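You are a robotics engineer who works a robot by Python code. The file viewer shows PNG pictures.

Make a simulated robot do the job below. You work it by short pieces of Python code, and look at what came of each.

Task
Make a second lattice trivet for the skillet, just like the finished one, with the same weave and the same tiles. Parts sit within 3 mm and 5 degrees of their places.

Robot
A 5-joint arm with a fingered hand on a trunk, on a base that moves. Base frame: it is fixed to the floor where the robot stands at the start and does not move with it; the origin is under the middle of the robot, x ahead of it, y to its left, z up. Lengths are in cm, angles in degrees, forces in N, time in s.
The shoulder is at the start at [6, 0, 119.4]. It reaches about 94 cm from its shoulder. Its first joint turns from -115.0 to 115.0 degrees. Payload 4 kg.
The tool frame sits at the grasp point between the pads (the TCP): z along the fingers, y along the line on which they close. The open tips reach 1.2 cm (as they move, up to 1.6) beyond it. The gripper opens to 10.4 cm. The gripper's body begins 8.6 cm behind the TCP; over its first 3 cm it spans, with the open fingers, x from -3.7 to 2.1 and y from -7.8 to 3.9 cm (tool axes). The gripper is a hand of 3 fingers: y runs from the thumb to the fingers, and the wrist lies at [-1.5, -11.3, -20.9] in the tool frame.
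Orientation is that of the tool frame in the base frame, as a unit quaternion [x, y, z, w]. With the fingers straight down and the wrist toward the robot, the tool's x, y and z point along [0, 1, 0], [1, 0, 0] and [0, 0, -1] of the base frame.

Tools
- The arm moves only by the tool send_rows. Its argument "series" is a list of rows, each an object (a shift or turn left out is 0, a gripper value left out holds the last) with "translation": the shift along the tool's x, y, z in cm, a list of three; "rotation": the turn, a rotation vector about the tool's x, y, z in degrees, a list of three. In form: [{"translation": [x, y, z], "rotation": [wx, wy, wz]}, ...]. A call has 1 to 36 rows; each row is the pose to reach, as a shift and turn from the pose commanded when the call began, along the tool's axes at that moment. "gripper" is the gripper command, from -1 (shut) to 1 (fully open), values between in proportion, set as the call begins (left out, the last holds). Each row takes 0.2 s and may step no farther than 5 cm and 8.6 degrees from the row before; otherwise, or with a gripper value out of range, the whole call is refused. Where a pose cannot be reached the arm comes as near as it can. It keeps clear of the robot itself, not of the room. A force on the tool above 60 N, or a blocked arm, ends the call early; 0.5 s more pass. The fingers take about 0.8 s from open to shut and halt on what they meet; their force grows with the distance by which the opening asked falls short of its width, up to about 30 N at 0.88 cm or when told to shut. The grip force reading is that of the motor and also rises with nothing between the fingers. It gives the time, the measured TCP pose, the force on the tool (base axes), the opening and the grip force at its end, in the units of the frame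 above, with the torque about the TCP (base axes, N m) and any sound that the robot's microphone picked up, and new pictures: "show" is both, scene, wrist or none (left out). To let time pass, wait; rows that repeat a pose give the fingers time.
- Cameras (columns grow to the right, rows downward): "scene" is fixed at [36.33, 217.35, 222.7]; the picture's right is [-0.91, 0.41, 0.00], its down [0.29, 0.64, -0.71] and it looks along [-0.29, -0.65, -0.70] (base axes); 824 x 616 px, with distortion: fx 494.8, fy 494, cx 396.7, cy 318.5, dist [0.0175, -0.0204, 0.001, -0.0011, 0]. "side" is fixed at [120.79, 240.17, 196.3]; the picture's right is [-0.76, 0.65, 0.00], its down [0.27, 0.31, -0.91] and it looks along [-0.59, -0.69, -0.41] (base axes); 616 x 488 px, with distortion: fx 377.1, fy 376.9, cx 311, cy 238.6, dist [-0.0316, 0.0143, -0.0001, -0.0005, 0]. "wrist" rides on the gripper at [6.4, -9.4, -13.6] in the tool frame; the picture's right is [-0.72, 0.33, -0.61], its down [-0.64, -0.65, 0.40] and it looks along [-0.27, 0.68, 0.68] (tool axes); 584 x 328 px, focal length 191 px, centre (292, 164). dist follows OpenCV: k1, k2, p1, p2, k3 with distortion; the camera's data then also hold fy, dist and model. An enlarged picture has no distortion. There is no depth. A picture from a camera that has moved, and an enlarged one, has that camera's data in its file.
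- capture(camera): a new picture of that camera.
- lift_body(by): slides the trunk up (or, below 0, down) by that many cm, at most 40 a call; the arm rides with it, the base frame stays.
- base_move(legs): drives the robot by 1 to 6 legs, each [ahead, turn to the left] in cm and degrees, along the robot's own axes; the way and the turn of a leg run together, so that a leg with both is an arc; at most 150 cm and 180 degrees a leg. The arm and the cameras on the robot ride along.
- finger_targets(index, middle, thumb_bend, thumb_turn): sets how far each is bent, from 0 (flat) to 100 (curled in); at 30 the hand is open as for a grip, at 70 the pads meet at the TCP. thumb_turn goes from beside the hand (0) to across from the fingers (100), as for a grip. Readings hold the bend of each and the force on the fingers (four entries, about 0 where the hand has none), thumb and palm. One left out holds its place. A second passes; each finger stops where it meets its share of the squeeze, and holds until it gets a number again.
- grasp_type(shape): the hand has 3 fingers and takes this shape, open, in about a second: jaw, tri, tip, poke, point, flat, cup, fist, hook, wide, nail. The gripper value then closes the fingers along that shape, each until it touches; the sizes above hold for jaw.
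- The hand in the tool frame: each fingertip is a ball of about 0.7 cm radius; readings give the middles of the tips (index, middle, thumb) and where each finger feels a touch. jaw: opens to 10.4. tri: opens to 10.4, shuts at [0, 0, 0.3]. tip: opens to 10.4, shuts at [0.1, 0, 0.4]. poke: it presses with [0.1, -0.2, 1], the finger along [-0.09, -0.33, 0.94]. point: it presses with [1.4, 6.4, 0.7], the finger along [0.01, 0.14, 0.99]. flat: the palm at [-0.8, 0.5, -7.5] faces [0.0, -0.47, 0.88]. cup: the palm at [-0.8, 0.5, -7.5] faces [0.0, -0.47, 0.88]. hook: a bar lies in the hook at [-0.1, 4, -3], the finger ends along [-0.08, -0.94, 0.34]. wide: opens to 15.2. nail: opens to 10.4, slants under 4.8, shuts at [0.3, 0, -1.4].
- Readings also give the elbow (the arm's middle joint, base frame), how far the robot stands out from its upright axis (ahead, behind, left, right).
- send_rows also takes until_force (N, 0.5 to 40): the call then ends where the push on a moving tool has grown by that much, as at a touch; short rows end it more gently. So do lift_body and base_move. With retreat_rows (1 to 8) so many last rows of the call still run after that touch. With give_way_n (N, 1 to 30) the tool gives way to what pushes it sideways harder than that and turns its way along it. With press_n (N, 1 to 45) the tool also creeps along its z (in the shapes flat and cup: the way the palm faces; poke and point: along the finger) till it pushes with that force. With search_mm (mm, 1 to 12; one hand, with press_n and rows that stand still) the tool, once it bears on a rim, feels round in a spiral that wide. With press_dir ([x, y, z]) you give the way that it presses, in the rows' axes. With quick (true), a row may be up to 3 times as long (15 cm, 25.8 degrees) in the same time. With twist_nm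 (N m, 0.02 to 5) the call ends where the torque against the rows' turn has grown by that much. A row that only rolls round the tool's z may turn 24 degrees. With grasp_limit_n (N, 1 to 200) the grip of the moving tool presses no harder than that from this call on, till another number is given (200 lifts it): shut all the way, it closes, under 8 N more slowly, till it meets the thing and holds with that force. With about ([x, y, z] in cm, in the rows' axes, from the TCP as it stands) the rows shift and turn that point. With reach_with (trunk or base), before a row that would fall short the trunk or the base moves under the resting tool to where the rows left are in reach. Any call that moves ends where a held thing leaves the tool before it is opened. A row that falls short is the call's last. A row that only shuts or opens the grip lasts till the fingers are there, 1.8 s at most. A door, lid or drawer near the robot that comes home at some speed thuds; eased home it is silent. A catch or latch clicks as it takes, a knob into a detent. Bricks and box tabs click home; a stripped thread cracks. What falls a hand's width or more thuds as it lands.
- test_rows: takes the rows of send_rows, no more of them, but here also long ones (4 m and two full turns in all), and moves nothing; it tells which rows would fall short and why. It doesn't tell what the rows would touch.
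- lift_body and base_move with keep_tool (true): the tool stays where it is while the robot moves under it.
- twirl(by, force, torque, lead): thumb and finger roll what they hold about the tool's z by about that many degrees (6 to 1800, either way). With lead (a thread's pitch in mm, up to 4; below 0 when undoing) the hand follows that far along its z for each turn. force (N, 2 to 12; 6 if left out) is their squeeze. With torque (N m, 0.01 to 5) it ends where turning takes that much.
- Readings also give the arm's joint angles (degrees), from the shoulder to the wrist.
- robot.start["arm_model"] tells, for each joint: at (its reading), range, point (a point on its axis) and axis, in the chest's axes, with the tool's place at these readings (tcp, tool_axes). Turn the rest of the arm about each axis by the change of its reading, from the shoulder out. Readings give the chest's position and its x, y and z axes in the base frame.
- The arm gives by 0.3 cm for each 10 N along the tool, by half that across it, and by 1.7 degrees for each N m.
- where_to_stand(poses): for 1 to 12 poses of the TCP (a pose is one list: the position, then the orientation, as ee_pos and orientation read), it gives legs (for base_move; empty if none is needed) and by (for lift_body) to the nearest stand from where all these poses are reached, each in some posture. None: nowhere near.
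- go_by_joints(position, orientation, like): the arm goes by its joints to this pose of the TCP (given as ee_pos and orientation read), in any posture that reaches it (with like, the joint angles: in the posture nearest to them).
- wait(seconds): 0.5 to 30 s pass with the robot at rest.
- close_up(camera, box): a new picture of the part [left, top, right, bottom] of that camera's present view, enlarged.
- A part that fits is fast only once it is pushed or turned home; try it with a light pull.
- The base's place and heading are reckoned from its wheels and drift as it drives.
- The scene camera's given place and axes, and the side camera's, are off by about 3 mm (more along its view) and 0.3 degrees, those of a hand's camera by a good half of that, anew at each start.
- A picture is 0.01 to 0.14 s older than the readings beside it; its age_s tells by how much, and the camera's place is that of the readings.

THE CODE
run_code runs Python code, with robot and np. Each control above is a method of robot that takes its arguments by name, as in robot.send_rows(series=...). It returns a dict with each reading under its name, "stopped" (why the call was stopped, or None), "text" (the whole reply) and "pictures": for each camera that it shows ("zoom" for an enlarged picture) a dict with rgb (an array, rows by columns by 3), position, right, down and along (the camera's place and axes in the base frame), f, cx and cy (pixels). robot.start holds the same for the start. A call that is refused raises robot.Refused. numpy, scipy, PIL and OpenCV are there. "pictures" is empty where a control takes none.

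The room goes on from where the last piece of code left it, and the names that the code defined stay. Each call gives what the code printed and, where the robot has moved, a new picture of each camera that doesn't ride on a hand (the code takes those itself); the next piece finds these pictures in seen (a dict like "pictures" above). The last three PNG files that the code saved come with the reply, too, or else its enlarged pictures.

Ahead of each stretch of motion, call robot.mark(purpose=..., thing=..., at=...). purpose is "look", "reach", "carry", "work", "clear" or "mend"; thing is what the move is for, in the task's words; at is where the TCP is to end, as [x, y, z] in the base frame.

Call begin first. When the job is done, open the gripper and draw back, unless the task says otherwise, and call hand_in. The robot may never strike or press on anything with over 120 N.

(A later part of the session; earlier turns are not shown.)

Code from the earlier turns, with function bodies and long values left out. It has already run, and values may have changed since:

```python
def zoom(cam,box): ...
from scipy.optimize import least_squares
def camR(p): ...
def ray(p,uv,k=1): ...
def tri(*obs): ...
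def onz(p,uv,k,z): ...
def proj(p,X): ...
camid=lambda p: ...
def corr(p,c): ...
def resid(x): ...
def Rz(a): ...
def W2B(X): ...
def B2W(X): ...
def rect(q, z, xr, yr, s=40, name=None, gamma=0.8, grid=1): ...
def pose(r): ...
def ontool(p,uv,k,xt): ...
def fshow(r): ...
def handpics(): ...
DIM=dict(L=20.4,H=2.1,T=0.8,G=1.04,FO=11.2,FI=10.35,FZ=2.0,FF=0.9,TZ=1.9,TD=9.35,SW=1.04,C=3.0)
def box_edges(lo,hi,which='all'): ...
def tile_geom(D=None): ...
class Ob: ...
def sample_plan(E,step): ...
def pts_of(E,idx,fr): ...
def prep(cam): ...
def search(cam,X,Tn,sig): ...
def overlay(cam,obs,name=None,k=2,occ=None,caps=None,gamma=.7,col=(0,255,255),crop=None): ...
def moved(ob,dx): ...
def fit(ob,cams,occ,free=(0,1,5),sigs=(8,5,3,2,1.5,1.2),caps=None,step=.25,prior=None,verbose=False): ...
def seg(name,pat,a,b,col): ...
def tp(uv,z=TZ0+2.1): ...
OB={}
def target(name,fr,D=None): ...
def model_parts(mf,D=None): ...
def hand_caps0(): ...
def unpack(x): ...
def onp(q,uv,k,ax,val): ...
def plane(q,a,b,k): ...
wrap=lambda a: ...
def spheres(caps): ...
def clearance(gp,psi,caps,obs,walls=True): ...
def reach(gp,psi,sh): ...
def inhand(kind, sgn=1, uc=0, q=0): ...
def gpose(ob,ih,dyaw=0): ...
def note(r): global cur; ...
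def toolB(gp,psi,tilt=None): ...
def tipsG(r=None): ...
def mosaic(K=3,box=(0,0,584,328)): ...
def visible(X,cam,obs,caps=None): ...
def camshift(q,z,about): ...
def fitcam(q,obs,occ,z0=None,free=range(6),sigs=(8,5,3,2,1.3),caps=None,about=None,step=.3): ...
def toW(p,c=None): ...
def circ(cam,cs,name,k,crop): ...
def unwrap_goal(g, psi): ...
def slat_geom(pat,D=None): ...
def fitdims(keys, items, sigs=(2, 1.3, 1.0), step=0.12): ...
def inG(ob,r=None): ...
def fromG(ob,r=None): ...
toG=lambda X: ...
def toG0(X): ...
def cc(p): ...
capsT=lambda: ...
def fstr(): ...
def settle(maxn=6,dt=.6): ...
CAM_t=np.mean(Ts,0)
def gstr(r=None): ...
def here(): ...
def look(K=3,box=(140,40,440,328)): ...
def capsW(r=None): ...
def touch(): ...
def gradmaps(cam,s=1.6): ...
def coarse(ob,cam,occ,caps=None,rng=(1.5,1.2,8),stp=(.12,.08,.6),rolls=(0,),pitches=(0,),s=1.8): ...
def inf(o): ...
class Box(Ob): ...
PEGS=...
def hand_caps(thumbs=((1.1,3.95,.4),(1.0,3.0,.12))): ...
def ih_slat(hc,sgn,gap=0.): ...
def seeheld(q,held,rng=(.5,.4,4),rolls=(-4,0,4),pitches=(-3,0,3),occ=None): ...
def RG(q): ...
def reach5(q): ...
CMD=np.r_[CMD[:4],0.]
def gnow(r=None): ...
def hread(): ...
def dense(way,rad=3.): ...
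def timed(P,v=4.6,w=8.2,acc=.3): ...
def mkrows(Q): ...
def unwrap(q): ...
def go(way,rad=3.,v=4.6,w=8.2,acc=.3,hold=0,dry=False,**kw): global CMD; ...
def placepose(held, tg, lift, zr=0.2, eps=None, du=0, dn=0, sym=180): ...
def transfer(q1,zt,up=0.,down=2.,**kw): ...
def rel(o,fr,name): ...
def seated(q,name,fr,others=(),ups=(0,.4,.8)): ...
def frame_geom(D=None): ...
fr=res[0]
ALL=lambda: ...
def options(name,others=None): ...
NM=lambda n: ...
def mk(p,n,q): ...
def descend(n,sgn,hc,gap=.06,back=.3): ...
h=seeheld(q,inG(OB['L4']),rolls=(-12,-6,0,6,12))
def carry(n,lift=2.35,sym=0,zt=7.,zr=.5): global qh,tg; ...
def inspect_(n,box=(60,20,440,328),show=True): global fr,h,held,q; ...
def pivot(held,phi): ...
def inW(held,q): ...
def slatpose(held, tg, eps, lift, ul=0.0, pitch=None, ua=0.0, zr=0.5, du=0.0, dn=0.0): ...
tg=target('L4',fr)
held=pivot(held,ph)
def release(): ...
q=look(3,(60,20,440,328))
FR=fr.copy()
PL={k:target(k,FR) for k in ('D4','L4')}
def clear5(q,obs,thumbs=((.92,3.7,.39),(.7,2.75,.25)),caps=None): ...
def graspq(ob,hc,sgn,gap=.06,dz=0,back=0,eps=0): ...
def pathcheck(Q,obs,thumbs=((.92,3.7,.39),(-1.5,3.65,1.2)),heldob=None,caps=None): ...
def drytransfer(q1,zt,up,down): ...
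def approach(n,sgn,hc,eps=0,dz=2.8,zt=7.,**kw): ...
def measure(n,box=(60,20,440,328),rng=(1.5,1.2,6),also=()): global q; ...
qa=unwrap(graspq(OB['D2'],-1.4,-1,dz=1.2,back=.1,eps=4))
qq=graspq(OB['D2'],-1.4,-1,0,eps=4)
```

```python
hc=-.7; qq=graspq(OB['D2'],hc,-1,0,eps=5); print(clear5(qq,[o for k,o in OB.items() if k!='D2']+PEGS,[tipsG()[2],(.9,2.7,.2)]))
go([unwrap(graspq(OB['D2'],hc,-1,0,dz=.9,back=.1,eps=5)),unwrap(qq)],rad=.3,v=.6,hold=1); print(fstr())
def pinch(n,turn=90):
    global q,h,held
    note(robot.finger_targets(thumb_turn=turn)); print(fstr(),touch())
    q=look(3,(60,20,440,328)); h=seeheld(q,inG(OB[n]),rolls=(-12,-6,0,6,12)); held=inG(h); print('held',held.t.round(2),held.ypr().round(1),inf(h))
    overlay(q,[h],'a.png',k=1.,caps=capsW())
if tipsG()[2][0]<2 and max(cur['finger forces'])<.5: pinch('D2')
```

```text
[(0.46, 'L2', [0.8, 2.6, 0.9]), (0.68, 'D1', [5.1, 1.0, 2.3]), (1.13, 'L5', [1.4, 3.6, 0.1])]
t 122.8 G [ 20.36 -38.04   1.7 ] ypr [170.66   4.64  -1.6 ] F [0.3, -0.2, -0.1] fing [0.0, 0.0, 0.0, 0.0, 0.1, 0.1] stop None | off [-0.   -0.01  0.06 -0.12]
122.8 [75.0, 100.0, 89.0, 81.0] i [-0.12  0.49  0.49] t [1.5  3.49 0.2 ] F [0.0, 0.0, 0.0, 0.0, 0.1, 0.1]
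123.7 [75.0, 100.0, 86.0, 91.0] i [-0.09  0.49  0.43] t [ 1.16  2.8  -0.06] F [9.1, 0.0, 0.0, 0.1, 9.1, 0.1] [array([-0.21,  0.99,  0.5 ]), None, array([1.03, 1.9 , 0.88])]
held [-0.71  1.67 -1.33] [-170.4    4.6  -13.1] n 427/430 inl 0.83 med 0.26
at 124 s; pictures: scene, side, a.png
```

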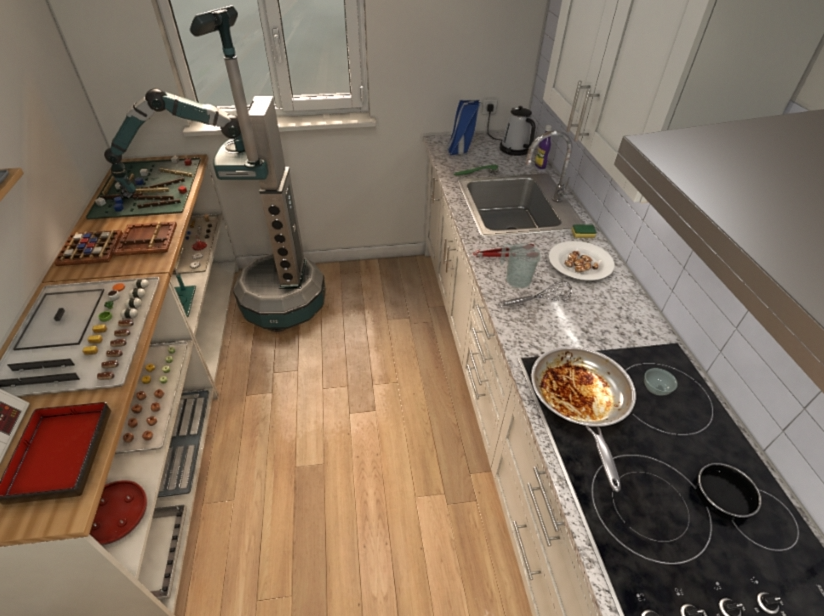

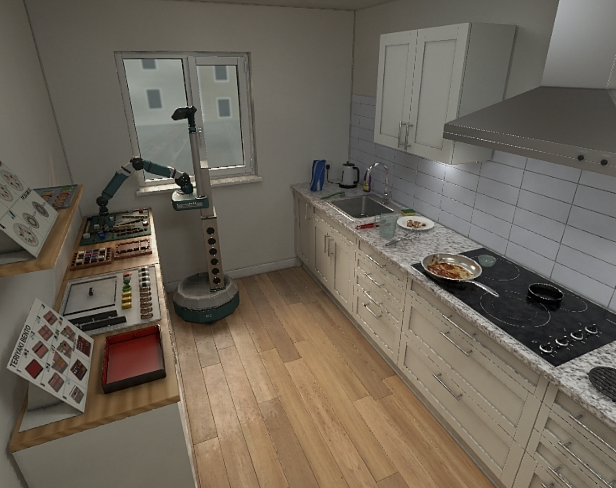

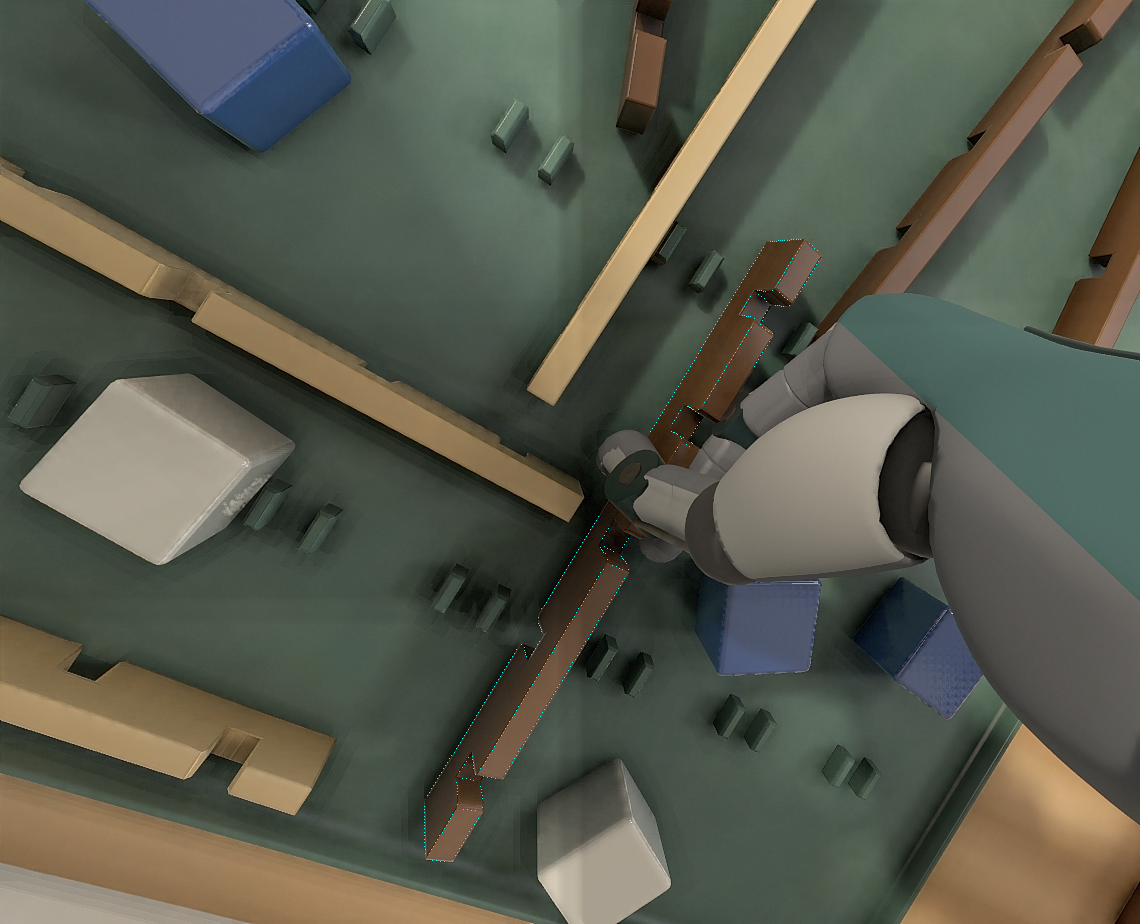

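```python
def heldcaps(held):
    if held.kind=='slat': P=[([-10.2,0,.35],[10.2,0,.35]),([-10.2,0,1.65],[10.2,0,1.65])]; r=.45
    else: P=[([-1.1,s,z],[1.1,s,z]) for s in (-1.1,1.1) for z in (.4,2.3)]; r=.45
    return [(held.t+held.R@np.array(a,float),held.t+held.R@np.array(b,float),r) for a,b in P]
def slatpose(held,tg,eps,lift,ul=0.,pitch=None,ua=0.,zr=.5,du=0.,dn=0.):
    def f(x):
        o=inW(pivot(held,x[4]),np.r_[x[:4],eps]); L=lambda p: tg.R.T@(o.t+o.R@np.array(p,float)-tg.t)
        return [L([ul,0,0])[2]-DIM['T']/2*abs(o.R[2,1])-lift,L([ua,0,.2])[0]-ua-du,L([10,0,zr])[1]-dn,L([-10,0,zr])[1]-dn,x[4]*.2 if pitch is None else (o.ypr()[1]-pitch)*.2]
    psi=tg.yaw()-held.yaw(); x=least_squares(f,np.r_[tg.t-Rz(psi)@held.t+[0,0,lift],psi,0.]).x; q=np.r_[x[:4],eps]; hp=pivot(held,x[4]); return unwrap(q),inW(hp,q),x[4]
def carry(n,eps,flip=0,zt=7.,lift=2.3,**kw):
    global tg,qh
    tg=target(n,FR); tg.R=tg.R@Rz(flip); qh,oh,_=slatpose(held,tg,eps,lift)
    low=min((tg.R.T@(oh.t+oh.R@[u,0,0]-tg.t))[2] for u in (-10.2,10.2)); qh[2]+=max(0,1.6-low)
    print('hover',qh.round(2),np.round(reach5(qh),1),rel(inW(held,qh),FR,n))
    ob=OB.pop(n); Q=drytransfer(qh,zt,2.2,.5); w=pathcheck(Q[3:-2],ALL()+PEGS,caps=heldcaps(held)); w2=pathcheck(Q[3:],ALL()+PEGS); print(len(Q),'rows; room',w,w2)
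    if min(w[0],w2[0])<.25: OB[n]=ob; raise Exception('tight')
    mk('carry',n,qh-[0,0,2,0,0]); transfer(qh,zt,up=2.2,down=.5,**kw); print(fstr())
carry('D2',-11); inspect_('D2')
```

```text
hover [  0.1   -5.21   4.94  -9.93 -11.  ] [63.9 51.2 41.2] rel to seat: along 0.01 across -0.05 up 2.34 yaw 0.00 pitch -3.69 lean -5.8
28 rows; room (1.85, 'frame', [9.3, 3.3, -0.2], 22) (2.73, 'frame', [0.9, 3.7, 0.4], 24)
t 129.7 G [ 0.18 -5.31  5.04] ypr [-10.75   6.86  -8.53] F [0.0, -0.2, -0.5] fing [8.5, 0.0, 0.0, 0.0, 8.4, 0.1] stop None | off [ 0.08 -0.1   0.1  -0.3 ]
129.7 [75.0, 100.0, 84.0, 91.0] i [-0.09  0.49  0.43] t [0.94 2.69 0.05] F [8.5, 0.0, 0.0, 0.0, 8.4, 0.1]
held [-0.78  1.69 -1.28] [-170.1    4.7  -15.4] n 421/424 inl 0.89 med 0.30
frame [-0.34  0.49  0.07] -0.22 n 1413/1584 inl 0.73 med 0.55 d [ 0.14  0.17 -0.06]
rel to seat: along 0.21 across 0.08 up 2.44 yaw 0.26 pitch -3.56 lean -8.1
at 130 s; pictures: scene, side, a.png
```

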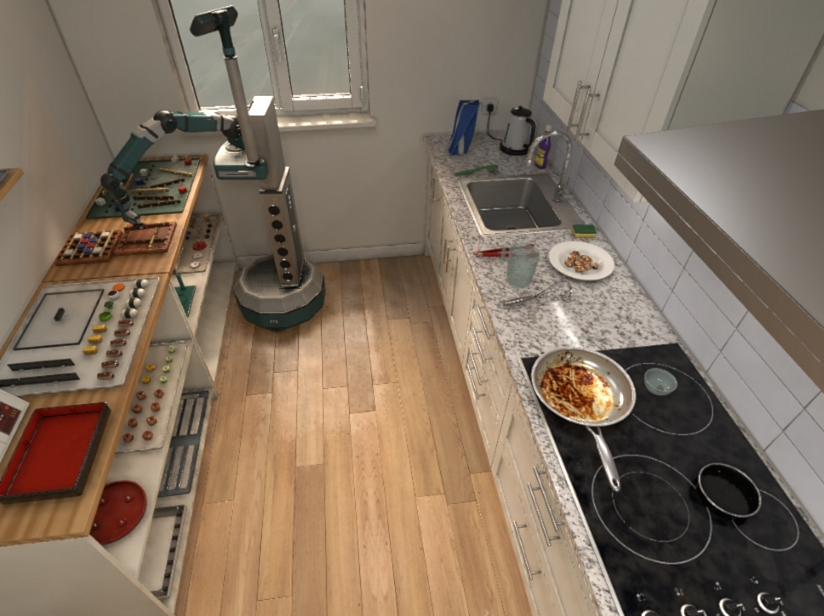

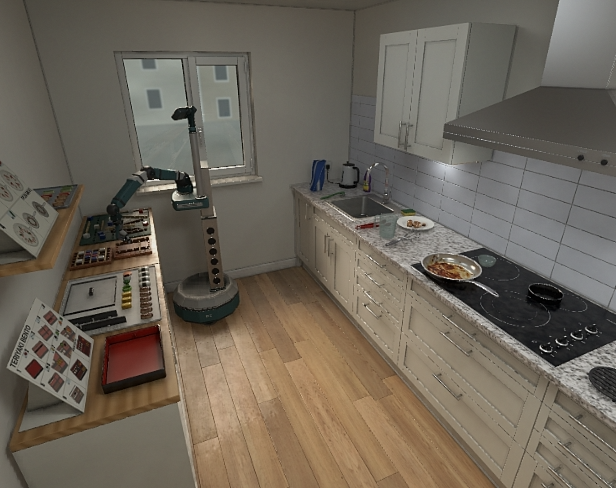

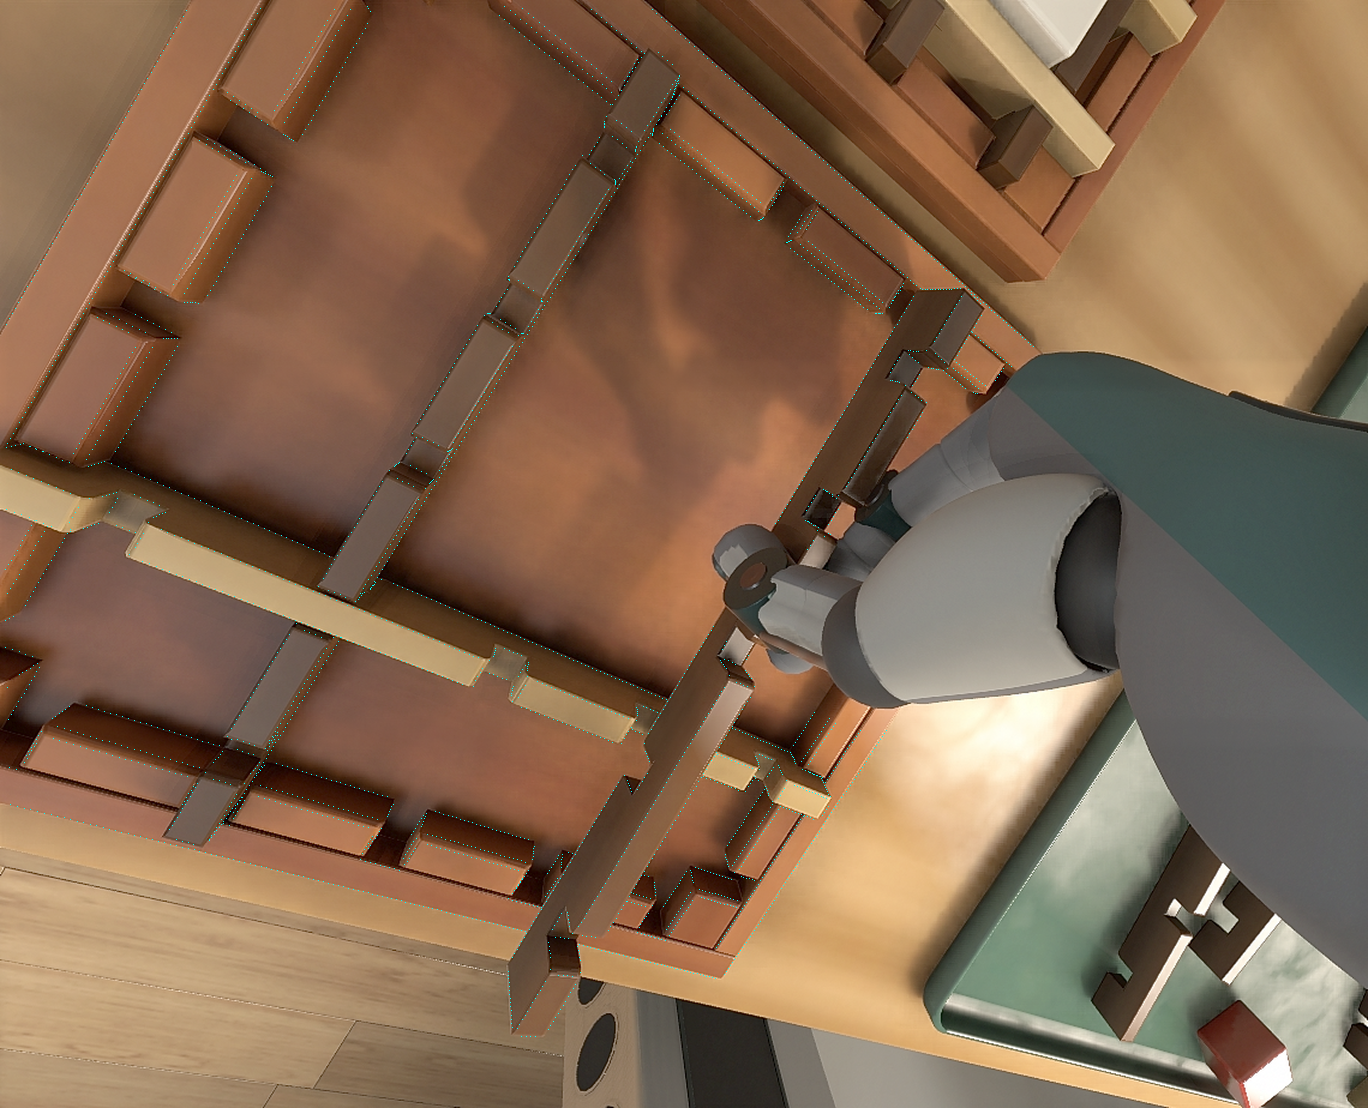

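```python
def lowend(held,tg,eps):
    _,o,_=slatpose(held,tg,eps,1.); return 10.2*np.sign(o.ypr()[1]),o.ypr()[1]
def bias(): return .04*np.sign(-held.R[1,1])
def tgt(n,flip=0): t=target(n,fr); t.R=t.R@Rz(flip); return t
def enter(n,eps,flip=0,lift=.45,**kw):
    tg=tgt(n,flip); ul,p=lowend(held,tg,eps); du=-np.sign(ul)*min(.08,abs(p)*.012)
    q1,o1,_=slatpose(held,tg,eps,1.3,ul=ul,ua=ul,zr=.1,du=du,dn=bias()); q2,o2,_=slatpose(held,tg,eps,lift,ul=ul,ua=ul,zr=.35,du=du,dn=bias())
    print(rel(o2,fr,n),np.round(reach5(q2),1)); mk('carry',n,q2)
    go([q1,q2],rad=.08,v=.4,w=1.8,hold=1,until_force=3,**kw); print(fstr())
    inspect_(n); print('ends',ends(h,n,flip))
def ends(h,n,flip=0):
    tg=tgt(n,flip); return [(tg.R.T@(h.t+h.R@[u,0,0]-tg.t)).round(2).tolist() for u in (-10.2,10.2)]
enter('D2',-16)
```

```text
rel to seat: along 0.02 across 0.01 up 1.78 yaw 0.00 pitch -7.34 lean -4.8 [66.2 51.  41.2]
t 131.9 G [ 0.59 -5.2   4.48] ypr [-11.34   9.88 -12.54] F [-0.2, 0.0, -0.4] fing [8.5, 0.1, 0.1, 0.0, 8.4, 0.0] stop None | off [ 0.21 -0.14  0.16 -0.37]
131.9 [75.0, 100.0, 84.0, 91.0] i [-0.09  0.49  0.43] t [0.94 2.69 0.05] F [8.5, 0.1, 0.1, 0.0, 8.4, 0.0]
held [-0.78  1.69 -1.28] [-170.1    4.7  -15.4] n 413/415 inl 0.90 med 0.27
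frame [-0.33  0.44  0.06] -0.16 n 1245/1395 inl 0.67 med 0.63 d [ 0.15  0.11 -0.07]
rel to seat: along 0.04 across -0.05 up 1.80 yaw -0.06 pitch -7.33 lean -4.9
ends [[-10.08, -0.04, 0.5], [10.15, -0.06, 3.1]]
at 132 s; pictures: scene, side, a.png
```

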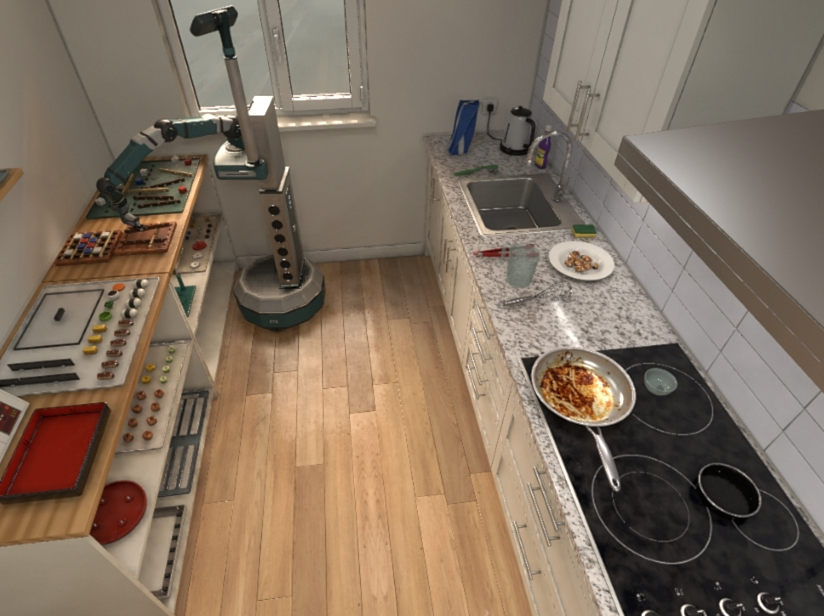

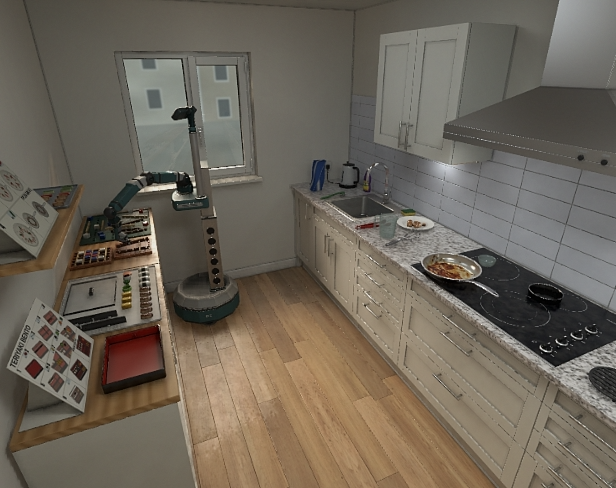

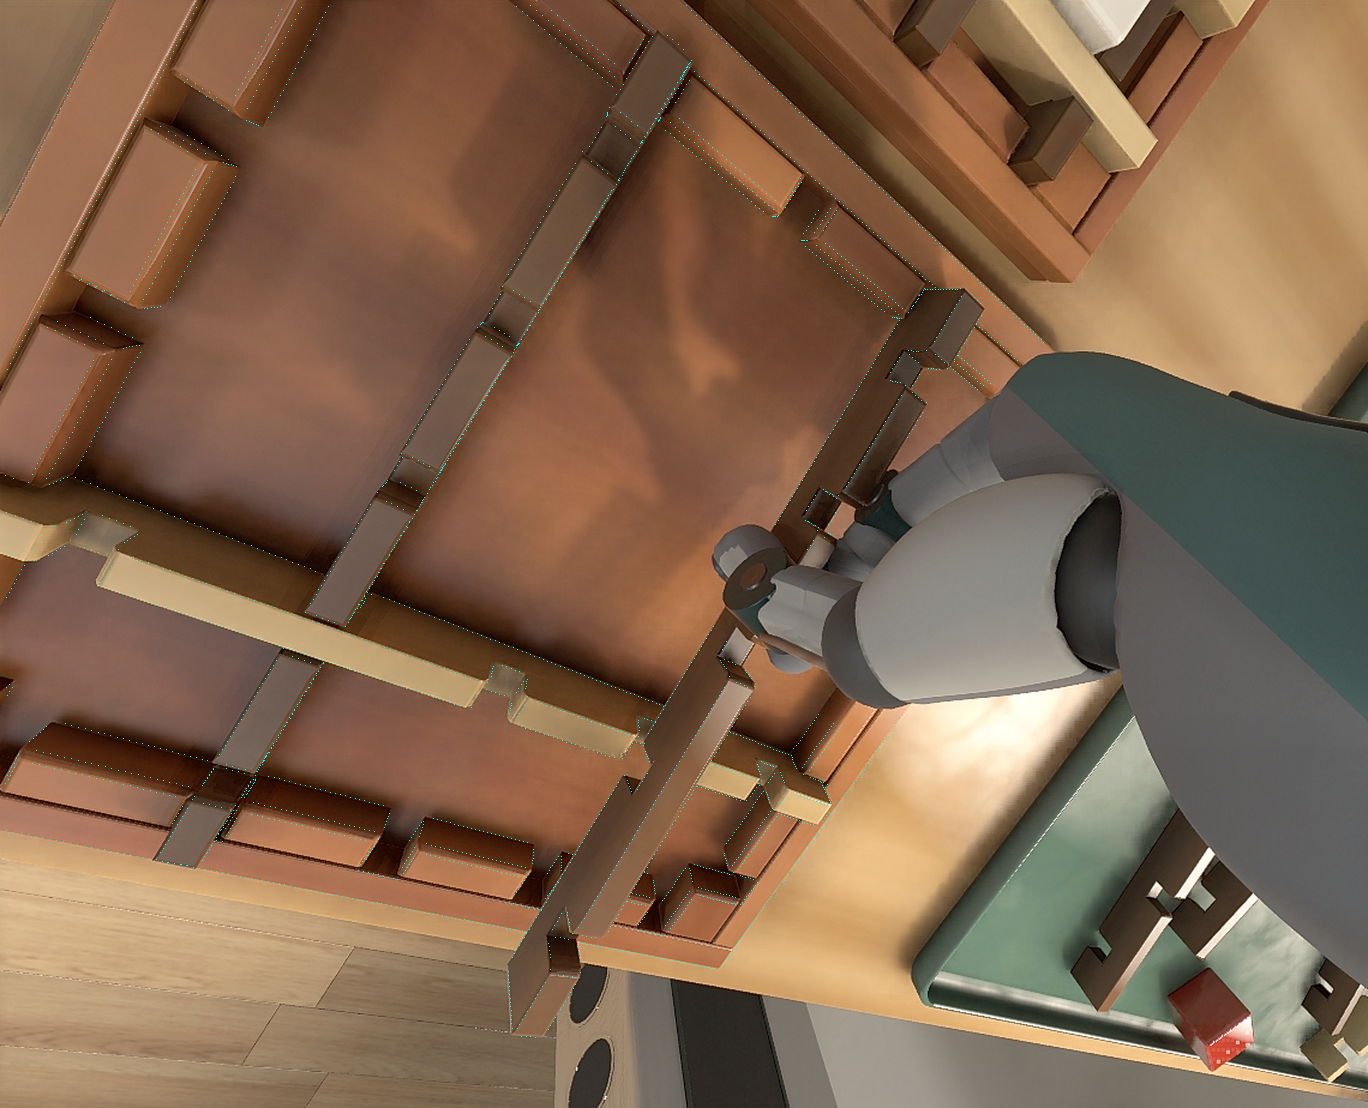

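```python
def inspect_(n,box=(60,20,440,328),show=True,k=1.):
    global q,h,held,fr
    q=look(3,box); oth=list(PL.values())
    h=seeheld(q,held,occ=[FR]+oth); held=inG(h)
    fr=fit(FR,[q],[h]+oth,free=range(6),caps=capsW(),sigs=(8,5,3,2,1.3),step=.15)
    print('held',held.t.round(2),held.ypr().round(1),inf(h)); print('frame',fr.t.round(3),fr.ypr().round(2),inf(fr)); print(rel(h,fr,n))
    if show: overlay(q,[h,fr]+[target(k_,fr) for k_ in PL],'a.png',k=k,caps=capsW())
inspect_('D2',show=False); print(ends(h,'D2'))
def lower(n,eps,flip=0,endp=.8,ua=0,lift=0.,**kw):
    global held
    tg=tgt(n,flip); ul,p=lowend(held,tg,eps); s=np.sign(p); way=[]
    for pp in [abs(p)]+[x for x in (4,2.5) if x<abs(p)-.5 and x>endp+.5]+[endp]:
        qq,oo,ph=slatpose(held,tg,eps,lift,ul=ul,pitch=s*pp,ua=ua,zr=.55,dn=bias()*.6,du=-s*.03*(pp>4.5)); way.append(qq); print(qq.round(2),round(ph,1),rel(oo,fr,n))
    print('room',clear5(way[-1],[fr]+[target(k,fr) for k in PL],[tipsG()[2]]))
    mk('carry',n,way[-1]); go(way,rad=.05,v=.35,w=1.5,hold=1,until_force=3,**kw); print(fstr())
    if not cur['stopped']: held=pivot(held,ph)
    inspect_(n); print('ends',ends(h,n,flip))
lower('D2',-16,ua=4,grasp_limit_n=5)
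```

```text
held [-0.78  1.69 -1.28] [-170.1    4.7  -15.5] n 411/415 inl 0.90 med 0.27
frame [-0.33  0.44  0.03] [-0.15  0.27  0.17] n 1244/1393 inl 0.73 med 0.50
rel to seat: along 0.05 across -0.05 up 1.84 yaw -0.07 pitch -7.31 lean -4.9
[[-10.07, -0.03, 0.59], [10.18, -0.07, 3.09]]
[  0.36  -5.09   3.76  -9.78 -16.  ] -0.0 rel to seat: along 0.08 across -0.02 up 1.29 yaw 0.02 pitch -7.34 lean -4.9
[  0.33  -5.09   3.29  -9.49 -16.  ] 3.4 rel to seat: along 0.02 across -0.02 up 0.70 yaw 0.01 pitch -4.00 lean -5.0
[  0.3   -5.09   3.07  -9.36 -16.  ] 4.9 rel to seat: along 0.01 across -0.02 up 0.43 yaw 0.01 pitch -2.50 lean -5.0
[  0.26  -5.1    2.82  -9.21 -16.  ] 6.6 rel to seat: along 0.00 across -0.02 up 0.13 yaw 0.00 pitch -0.80 lean -5.0
room [(0.32, 'frame', [0.9, 2.7, 0.0]), (3.61, 'L4', [-0.0, 0.6, 0.5]), (5.68, 'D4', [0.5, 2.4, 2.2])]
t 134.2 G [ 0.43 -5.16  2.76] ypr [-10.64   9.92 -12.41] F [0.5, 0.4, -0.9] fing [4.8, 0.1, 0.1, 0.1, 5.5, 0.1] stop None | off [ 0.16 -0.06 -0.06 -0.35]
134.2 [74.0, 100.0, 84.0, 90.0] i [-0.14  0.52  0.37] t [0.85 2.88 0.18] F [4.8, 0.1, 0.1, 0.1, 5.5, 0.1]
held [-0.56  1.81 -1.46] [-171.8   11.8  -15.2] n 366/368 inl 0.91 med 0.30
frame [-0.38  0.45  0.08] [0.06 0.28 0.16] n 1103/1278 inl 0.70 med 0.54
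rel to seat: along -0.03 across -0.04 up 0.07 yaw 0.03 pitch -0.20 lean -4.5
ends [[-10.23, -0.05, 0.08], [10.17, -0.04, 0.05]]
at 134 s; pictures: scene, side, a.png
```

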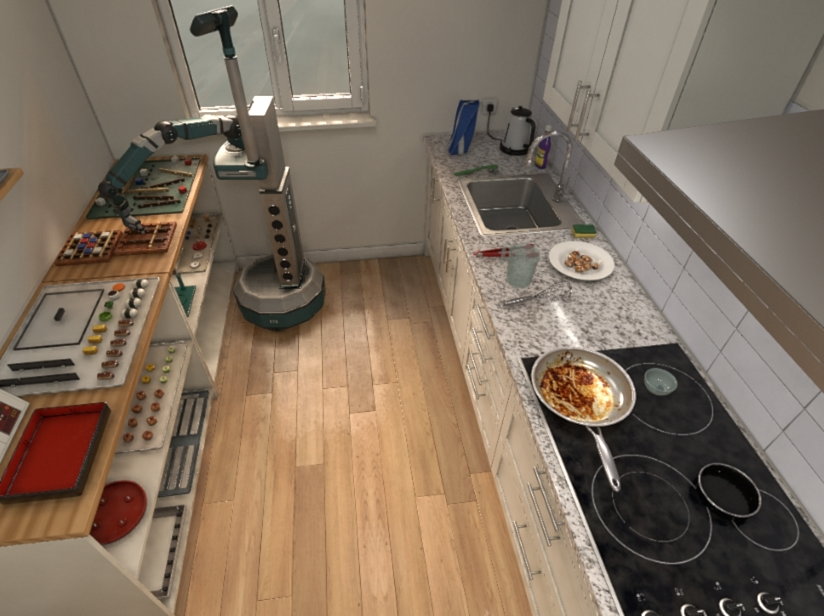

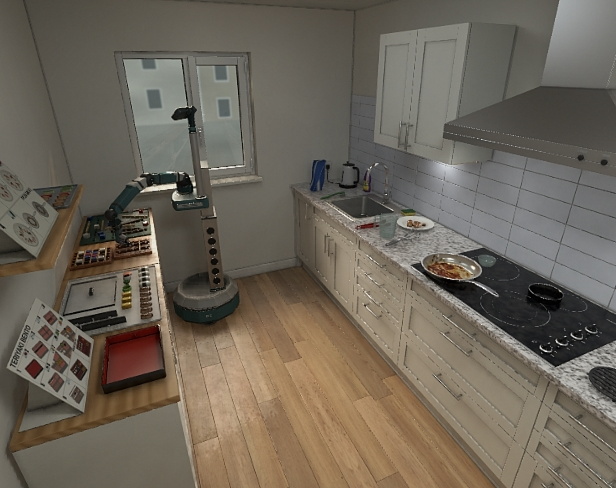

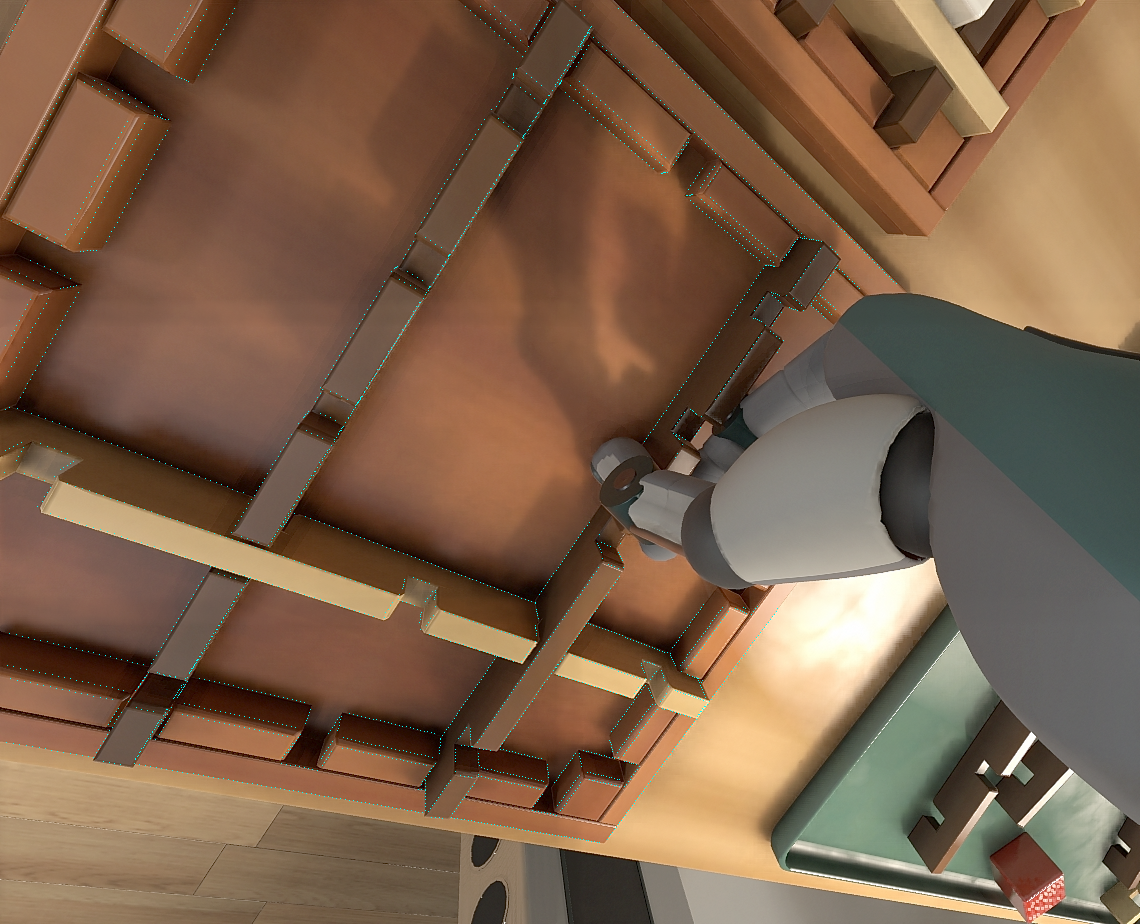

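```python
def letgo(n):
    global FR,PL
    mk('clear',n,CMD+[0,0,3,0,0]); release()
    q=look(3,(60,20,440,328)); o=seated(q,n,fr,[target(k,fr) for k in PL],ups=(0,.3)); print(rel(o,fr,n),inf(o))
    FR.t[:2]=.5*FR.t[:2]+.5*fr.t[:2]; PL={k:target(k,FR) for k in list(PL)+[n]}
    overlay(q,list(target(k,fr) for k in PL),'b.png',k=.6,caps=capsW(),occ=[fr]+list(target(k,fr) for k in PL))
    return abs((fr.R.T@(o.t-target(n,fr).t))[2])<.15 and abs(o.ypr()[1])<.8
ok=letgo('D2'); assert ok
approach('L1',-1,-.5)
o,o6=measure('L1',also=('w2','L2'))
```

```text
135.5 [74.0, 100.0, 67.0, 75.0] i [-0.14  0.52  0.37] t [-0.98  3.88  0.96] F [0.1, 0.0, 0.0, 0.0, 0.0, 0.0] None
rel to seat: along -0.04 across -0.06 up 0.02 yaw 0.10 pitch -0.30 lean -0.7 n 350/356 inl 0.92 med 0.28
18 rows, least room (1.8, 'L1', [0.9, 3.7, 0.4], 14)
t 139.5 G [ 28.03 -53.82   4.24] ypr [-100.23   -0.06   -0.02] F [1.0, -0.1, -0.1] fing [0.1, 0.0, 0.0, 0.0, 0.0, 0.1] stop None | off [-0.33 -0.2  -0.08 -0.09]
139.5 [74.0, 100.0, 37.0, 67.0] i [-0.14  0.52  0.37] t [-2.12  5.26  2.21] F [0.1, 0.0, 0.0, 0.0, 0.0, 0.1]
140.8 [74.0, 100.0, 72.0, 67.0] i [-0.14  0.52  0.37] t [-0.67  5.22  1.23] F [0.1, 0.0, 0.0, 0.0, 0.0, 0.0]
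was [ 30.46 -53.49   0.3 ] 88.87 now [ 30.67 -53.65   0.3 ] 88.65 n 396/405 inl 0.78 med 0.33 | free z [ 30.69 -53.64   0.42] 88.67 n 397/406 inl 0.97 med 0.30
w2 [ 0.19 -0.16  0.  ] 1.4 n 120/123 inl 0.88 med 0.46
L2 [ 0.23 -0.1   0.  ] -0.1 n 278/279 inl 0.98 med 0.39
at 141 s; pictures: scene, side, b.png, a.png
```

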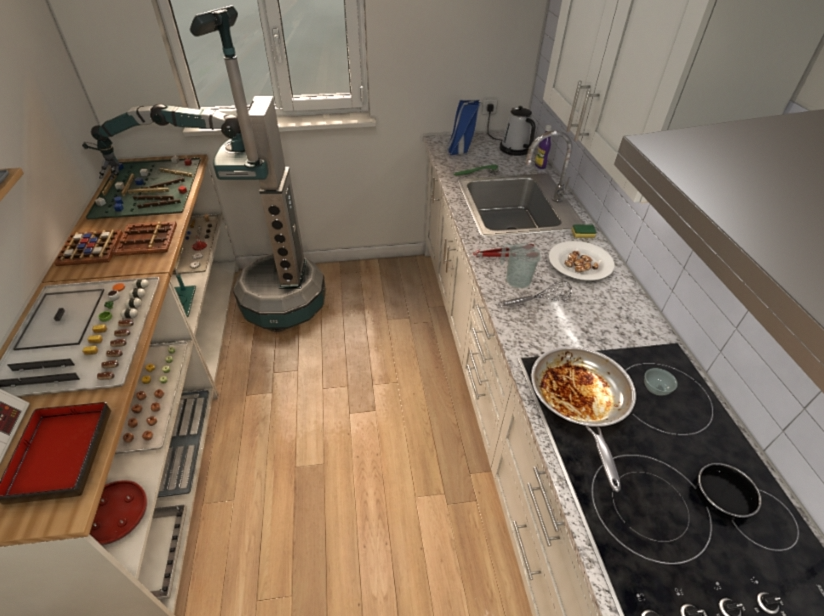

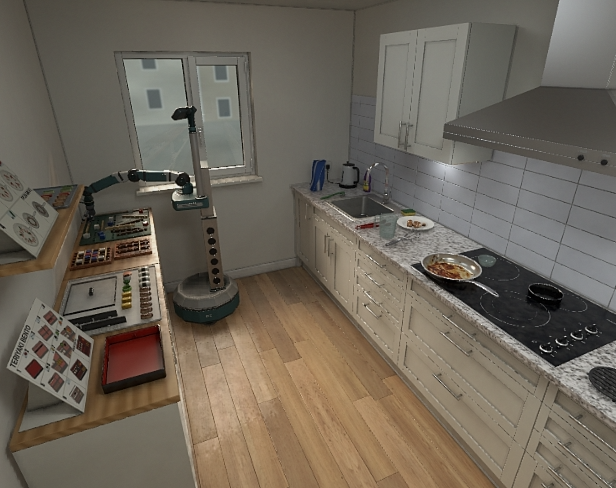

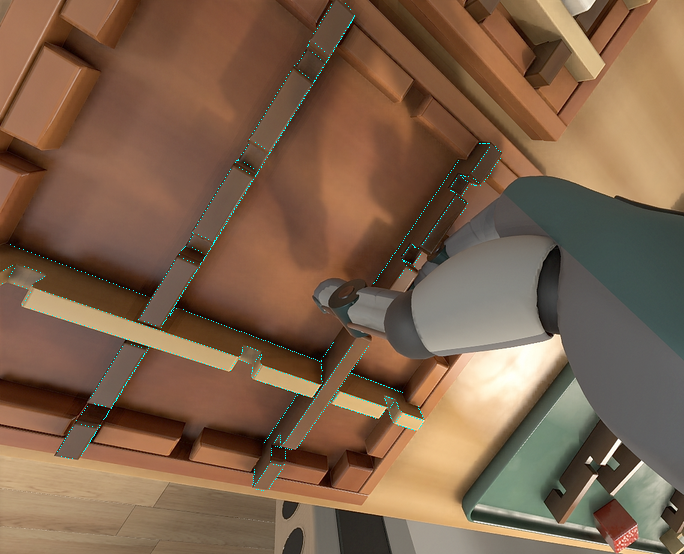

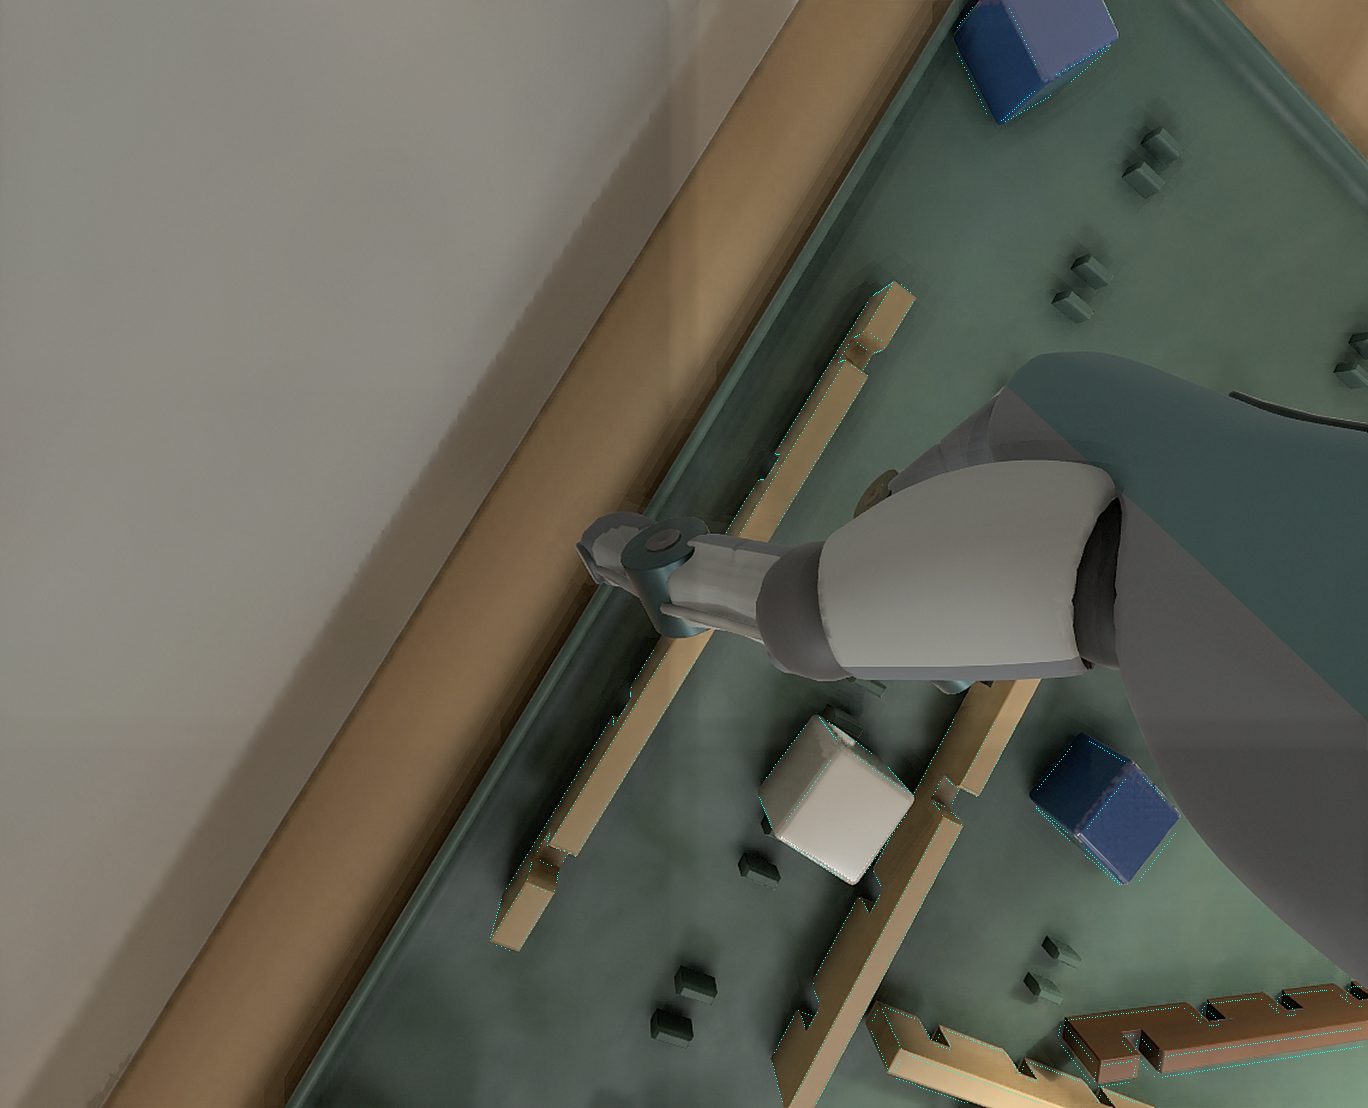

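```python
OB['L1']=o6
print('rim',onz(q,(657,500),1.2,1.4),onz(q,(560,660),1.2,1.4),'wall',onz(q,(520,440),1.2,.1))
note(robot.finger_targets(thumb_bend=84,thumb_turn=70)); print(fstr())
qq=graspq(OB['L1'],-.5,-1,0); print(qq,reach5(qq),qq[:3]+RG(qq)@tipsG()[2],qq[:3]+RG(qq)@CAM_t)
```

```text
rim [ 33.27 -55.2    1.4 ] [ 33.3  -50.22   1.4 ] wall [ 37.17 -54.77   0.1 ]
142.1 [74.0, 100.0, 85.0, 75.0] i [-0.14  0.52  0.37] t [1.   4.09 0.28] F [0.0, 0.0, 0.0, 0.1, 0.0, 0.1]
[  28.95  -53.83    1.64 -100.33    0.  ] (np.float64(69.20504922365399), np.float64(91.4466577063215), np.float64(-8.88786822193637)) [ 32.79 -55.55   1.93] [ 35.04 -55.74  18.14]
at 142 s; pictures: scene, side
```

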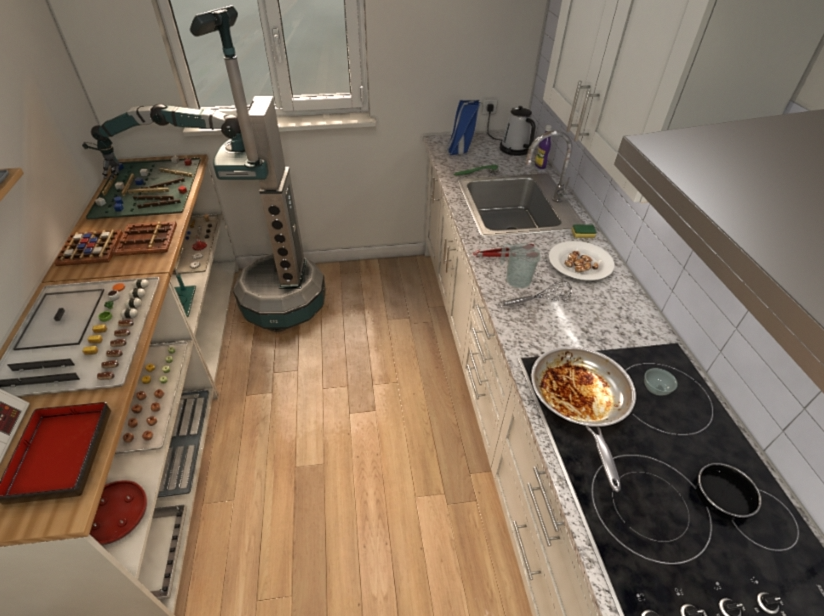

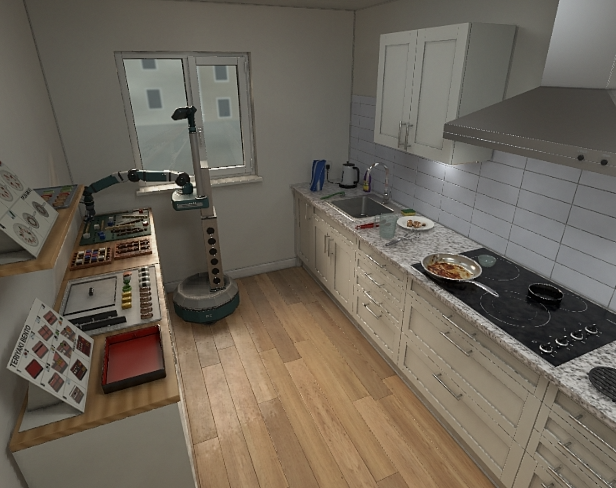

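```python
def descend(n,sgn,hc,eps=0,gap=.04,dz=0,**kw):
    qa=unwrap(graspq(OB[n],hc,sgn,gap,dz=1.6,back=.15,eps=eps)); qc=unwrap(graspq(OB[n],hc,sgn,gap,dz=dz,eps=eps))
    print('room',clear5(qc,[o for k,o in OB.items() if k!=n]+PEGS,[tipsG()[2],(.9,2.7,.2)]))
    mk('reach',n,qc); go([qa,qc],rad=.6,v=.8,hold=1,**kw); print(fstr())
    return -.1<tipsG()[2][0]<2 and max(cur['finger forces'])<.5 and not cur['stopped']
if descend('L1',-1,-.5,gap=.08,dz=.05,grasp_limit_n=7): pinch('L1')
```

```text
room [(1.57, 'wall', None), (1.63, 'peg', [3.4, -1.2, 1.5]), (3.14, 'peg', [4.9, -1.3, 2.7])]
t 144.4 G [ 28.7  -54.21   1.78] ypr [-100.4    -0.02    0.16] F [-0.8, -0.3, 1.9] fing [0.0, 0.1, 0.1, 0.0, 2.3, 0.1] stop None | off [-0.17 -0.4   0.09 -0.07]
144.4 [74.0, 100.0, 83.0, 76.0] i [-0.14  0.52  0.37] t [0.69 4.06 0.37] F [0.0, 0.1, 0.1, 0.0, 2.3, 0.1]
at 144 s; pictures: scene, side
```

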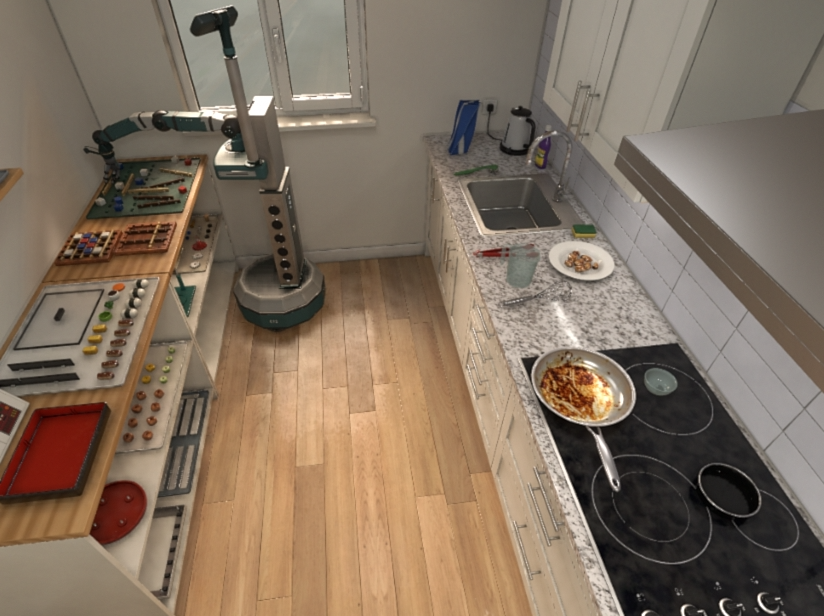

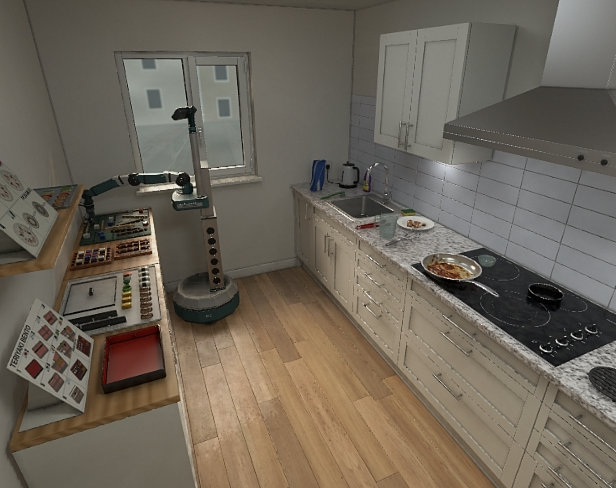

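```python
print(touch()); pinch('L1')
```

```text
[None, None, array([ 0.11,  4.21, -0.35])]
145.5 [74.0, 100.0, 86.0, 84.0] i [-0.14  0.52  0.37] t [0.89 3.17 0.03] F [0.0, 0.1, 0.1, 0.0, 0.1, 0.0] None
held [-0.45  1.71 -1.37] [-171.2    0.    -4.3] n 419/421 inl 0.86 med 0.26
at 146 s; pictures: scene, side, a.png
```

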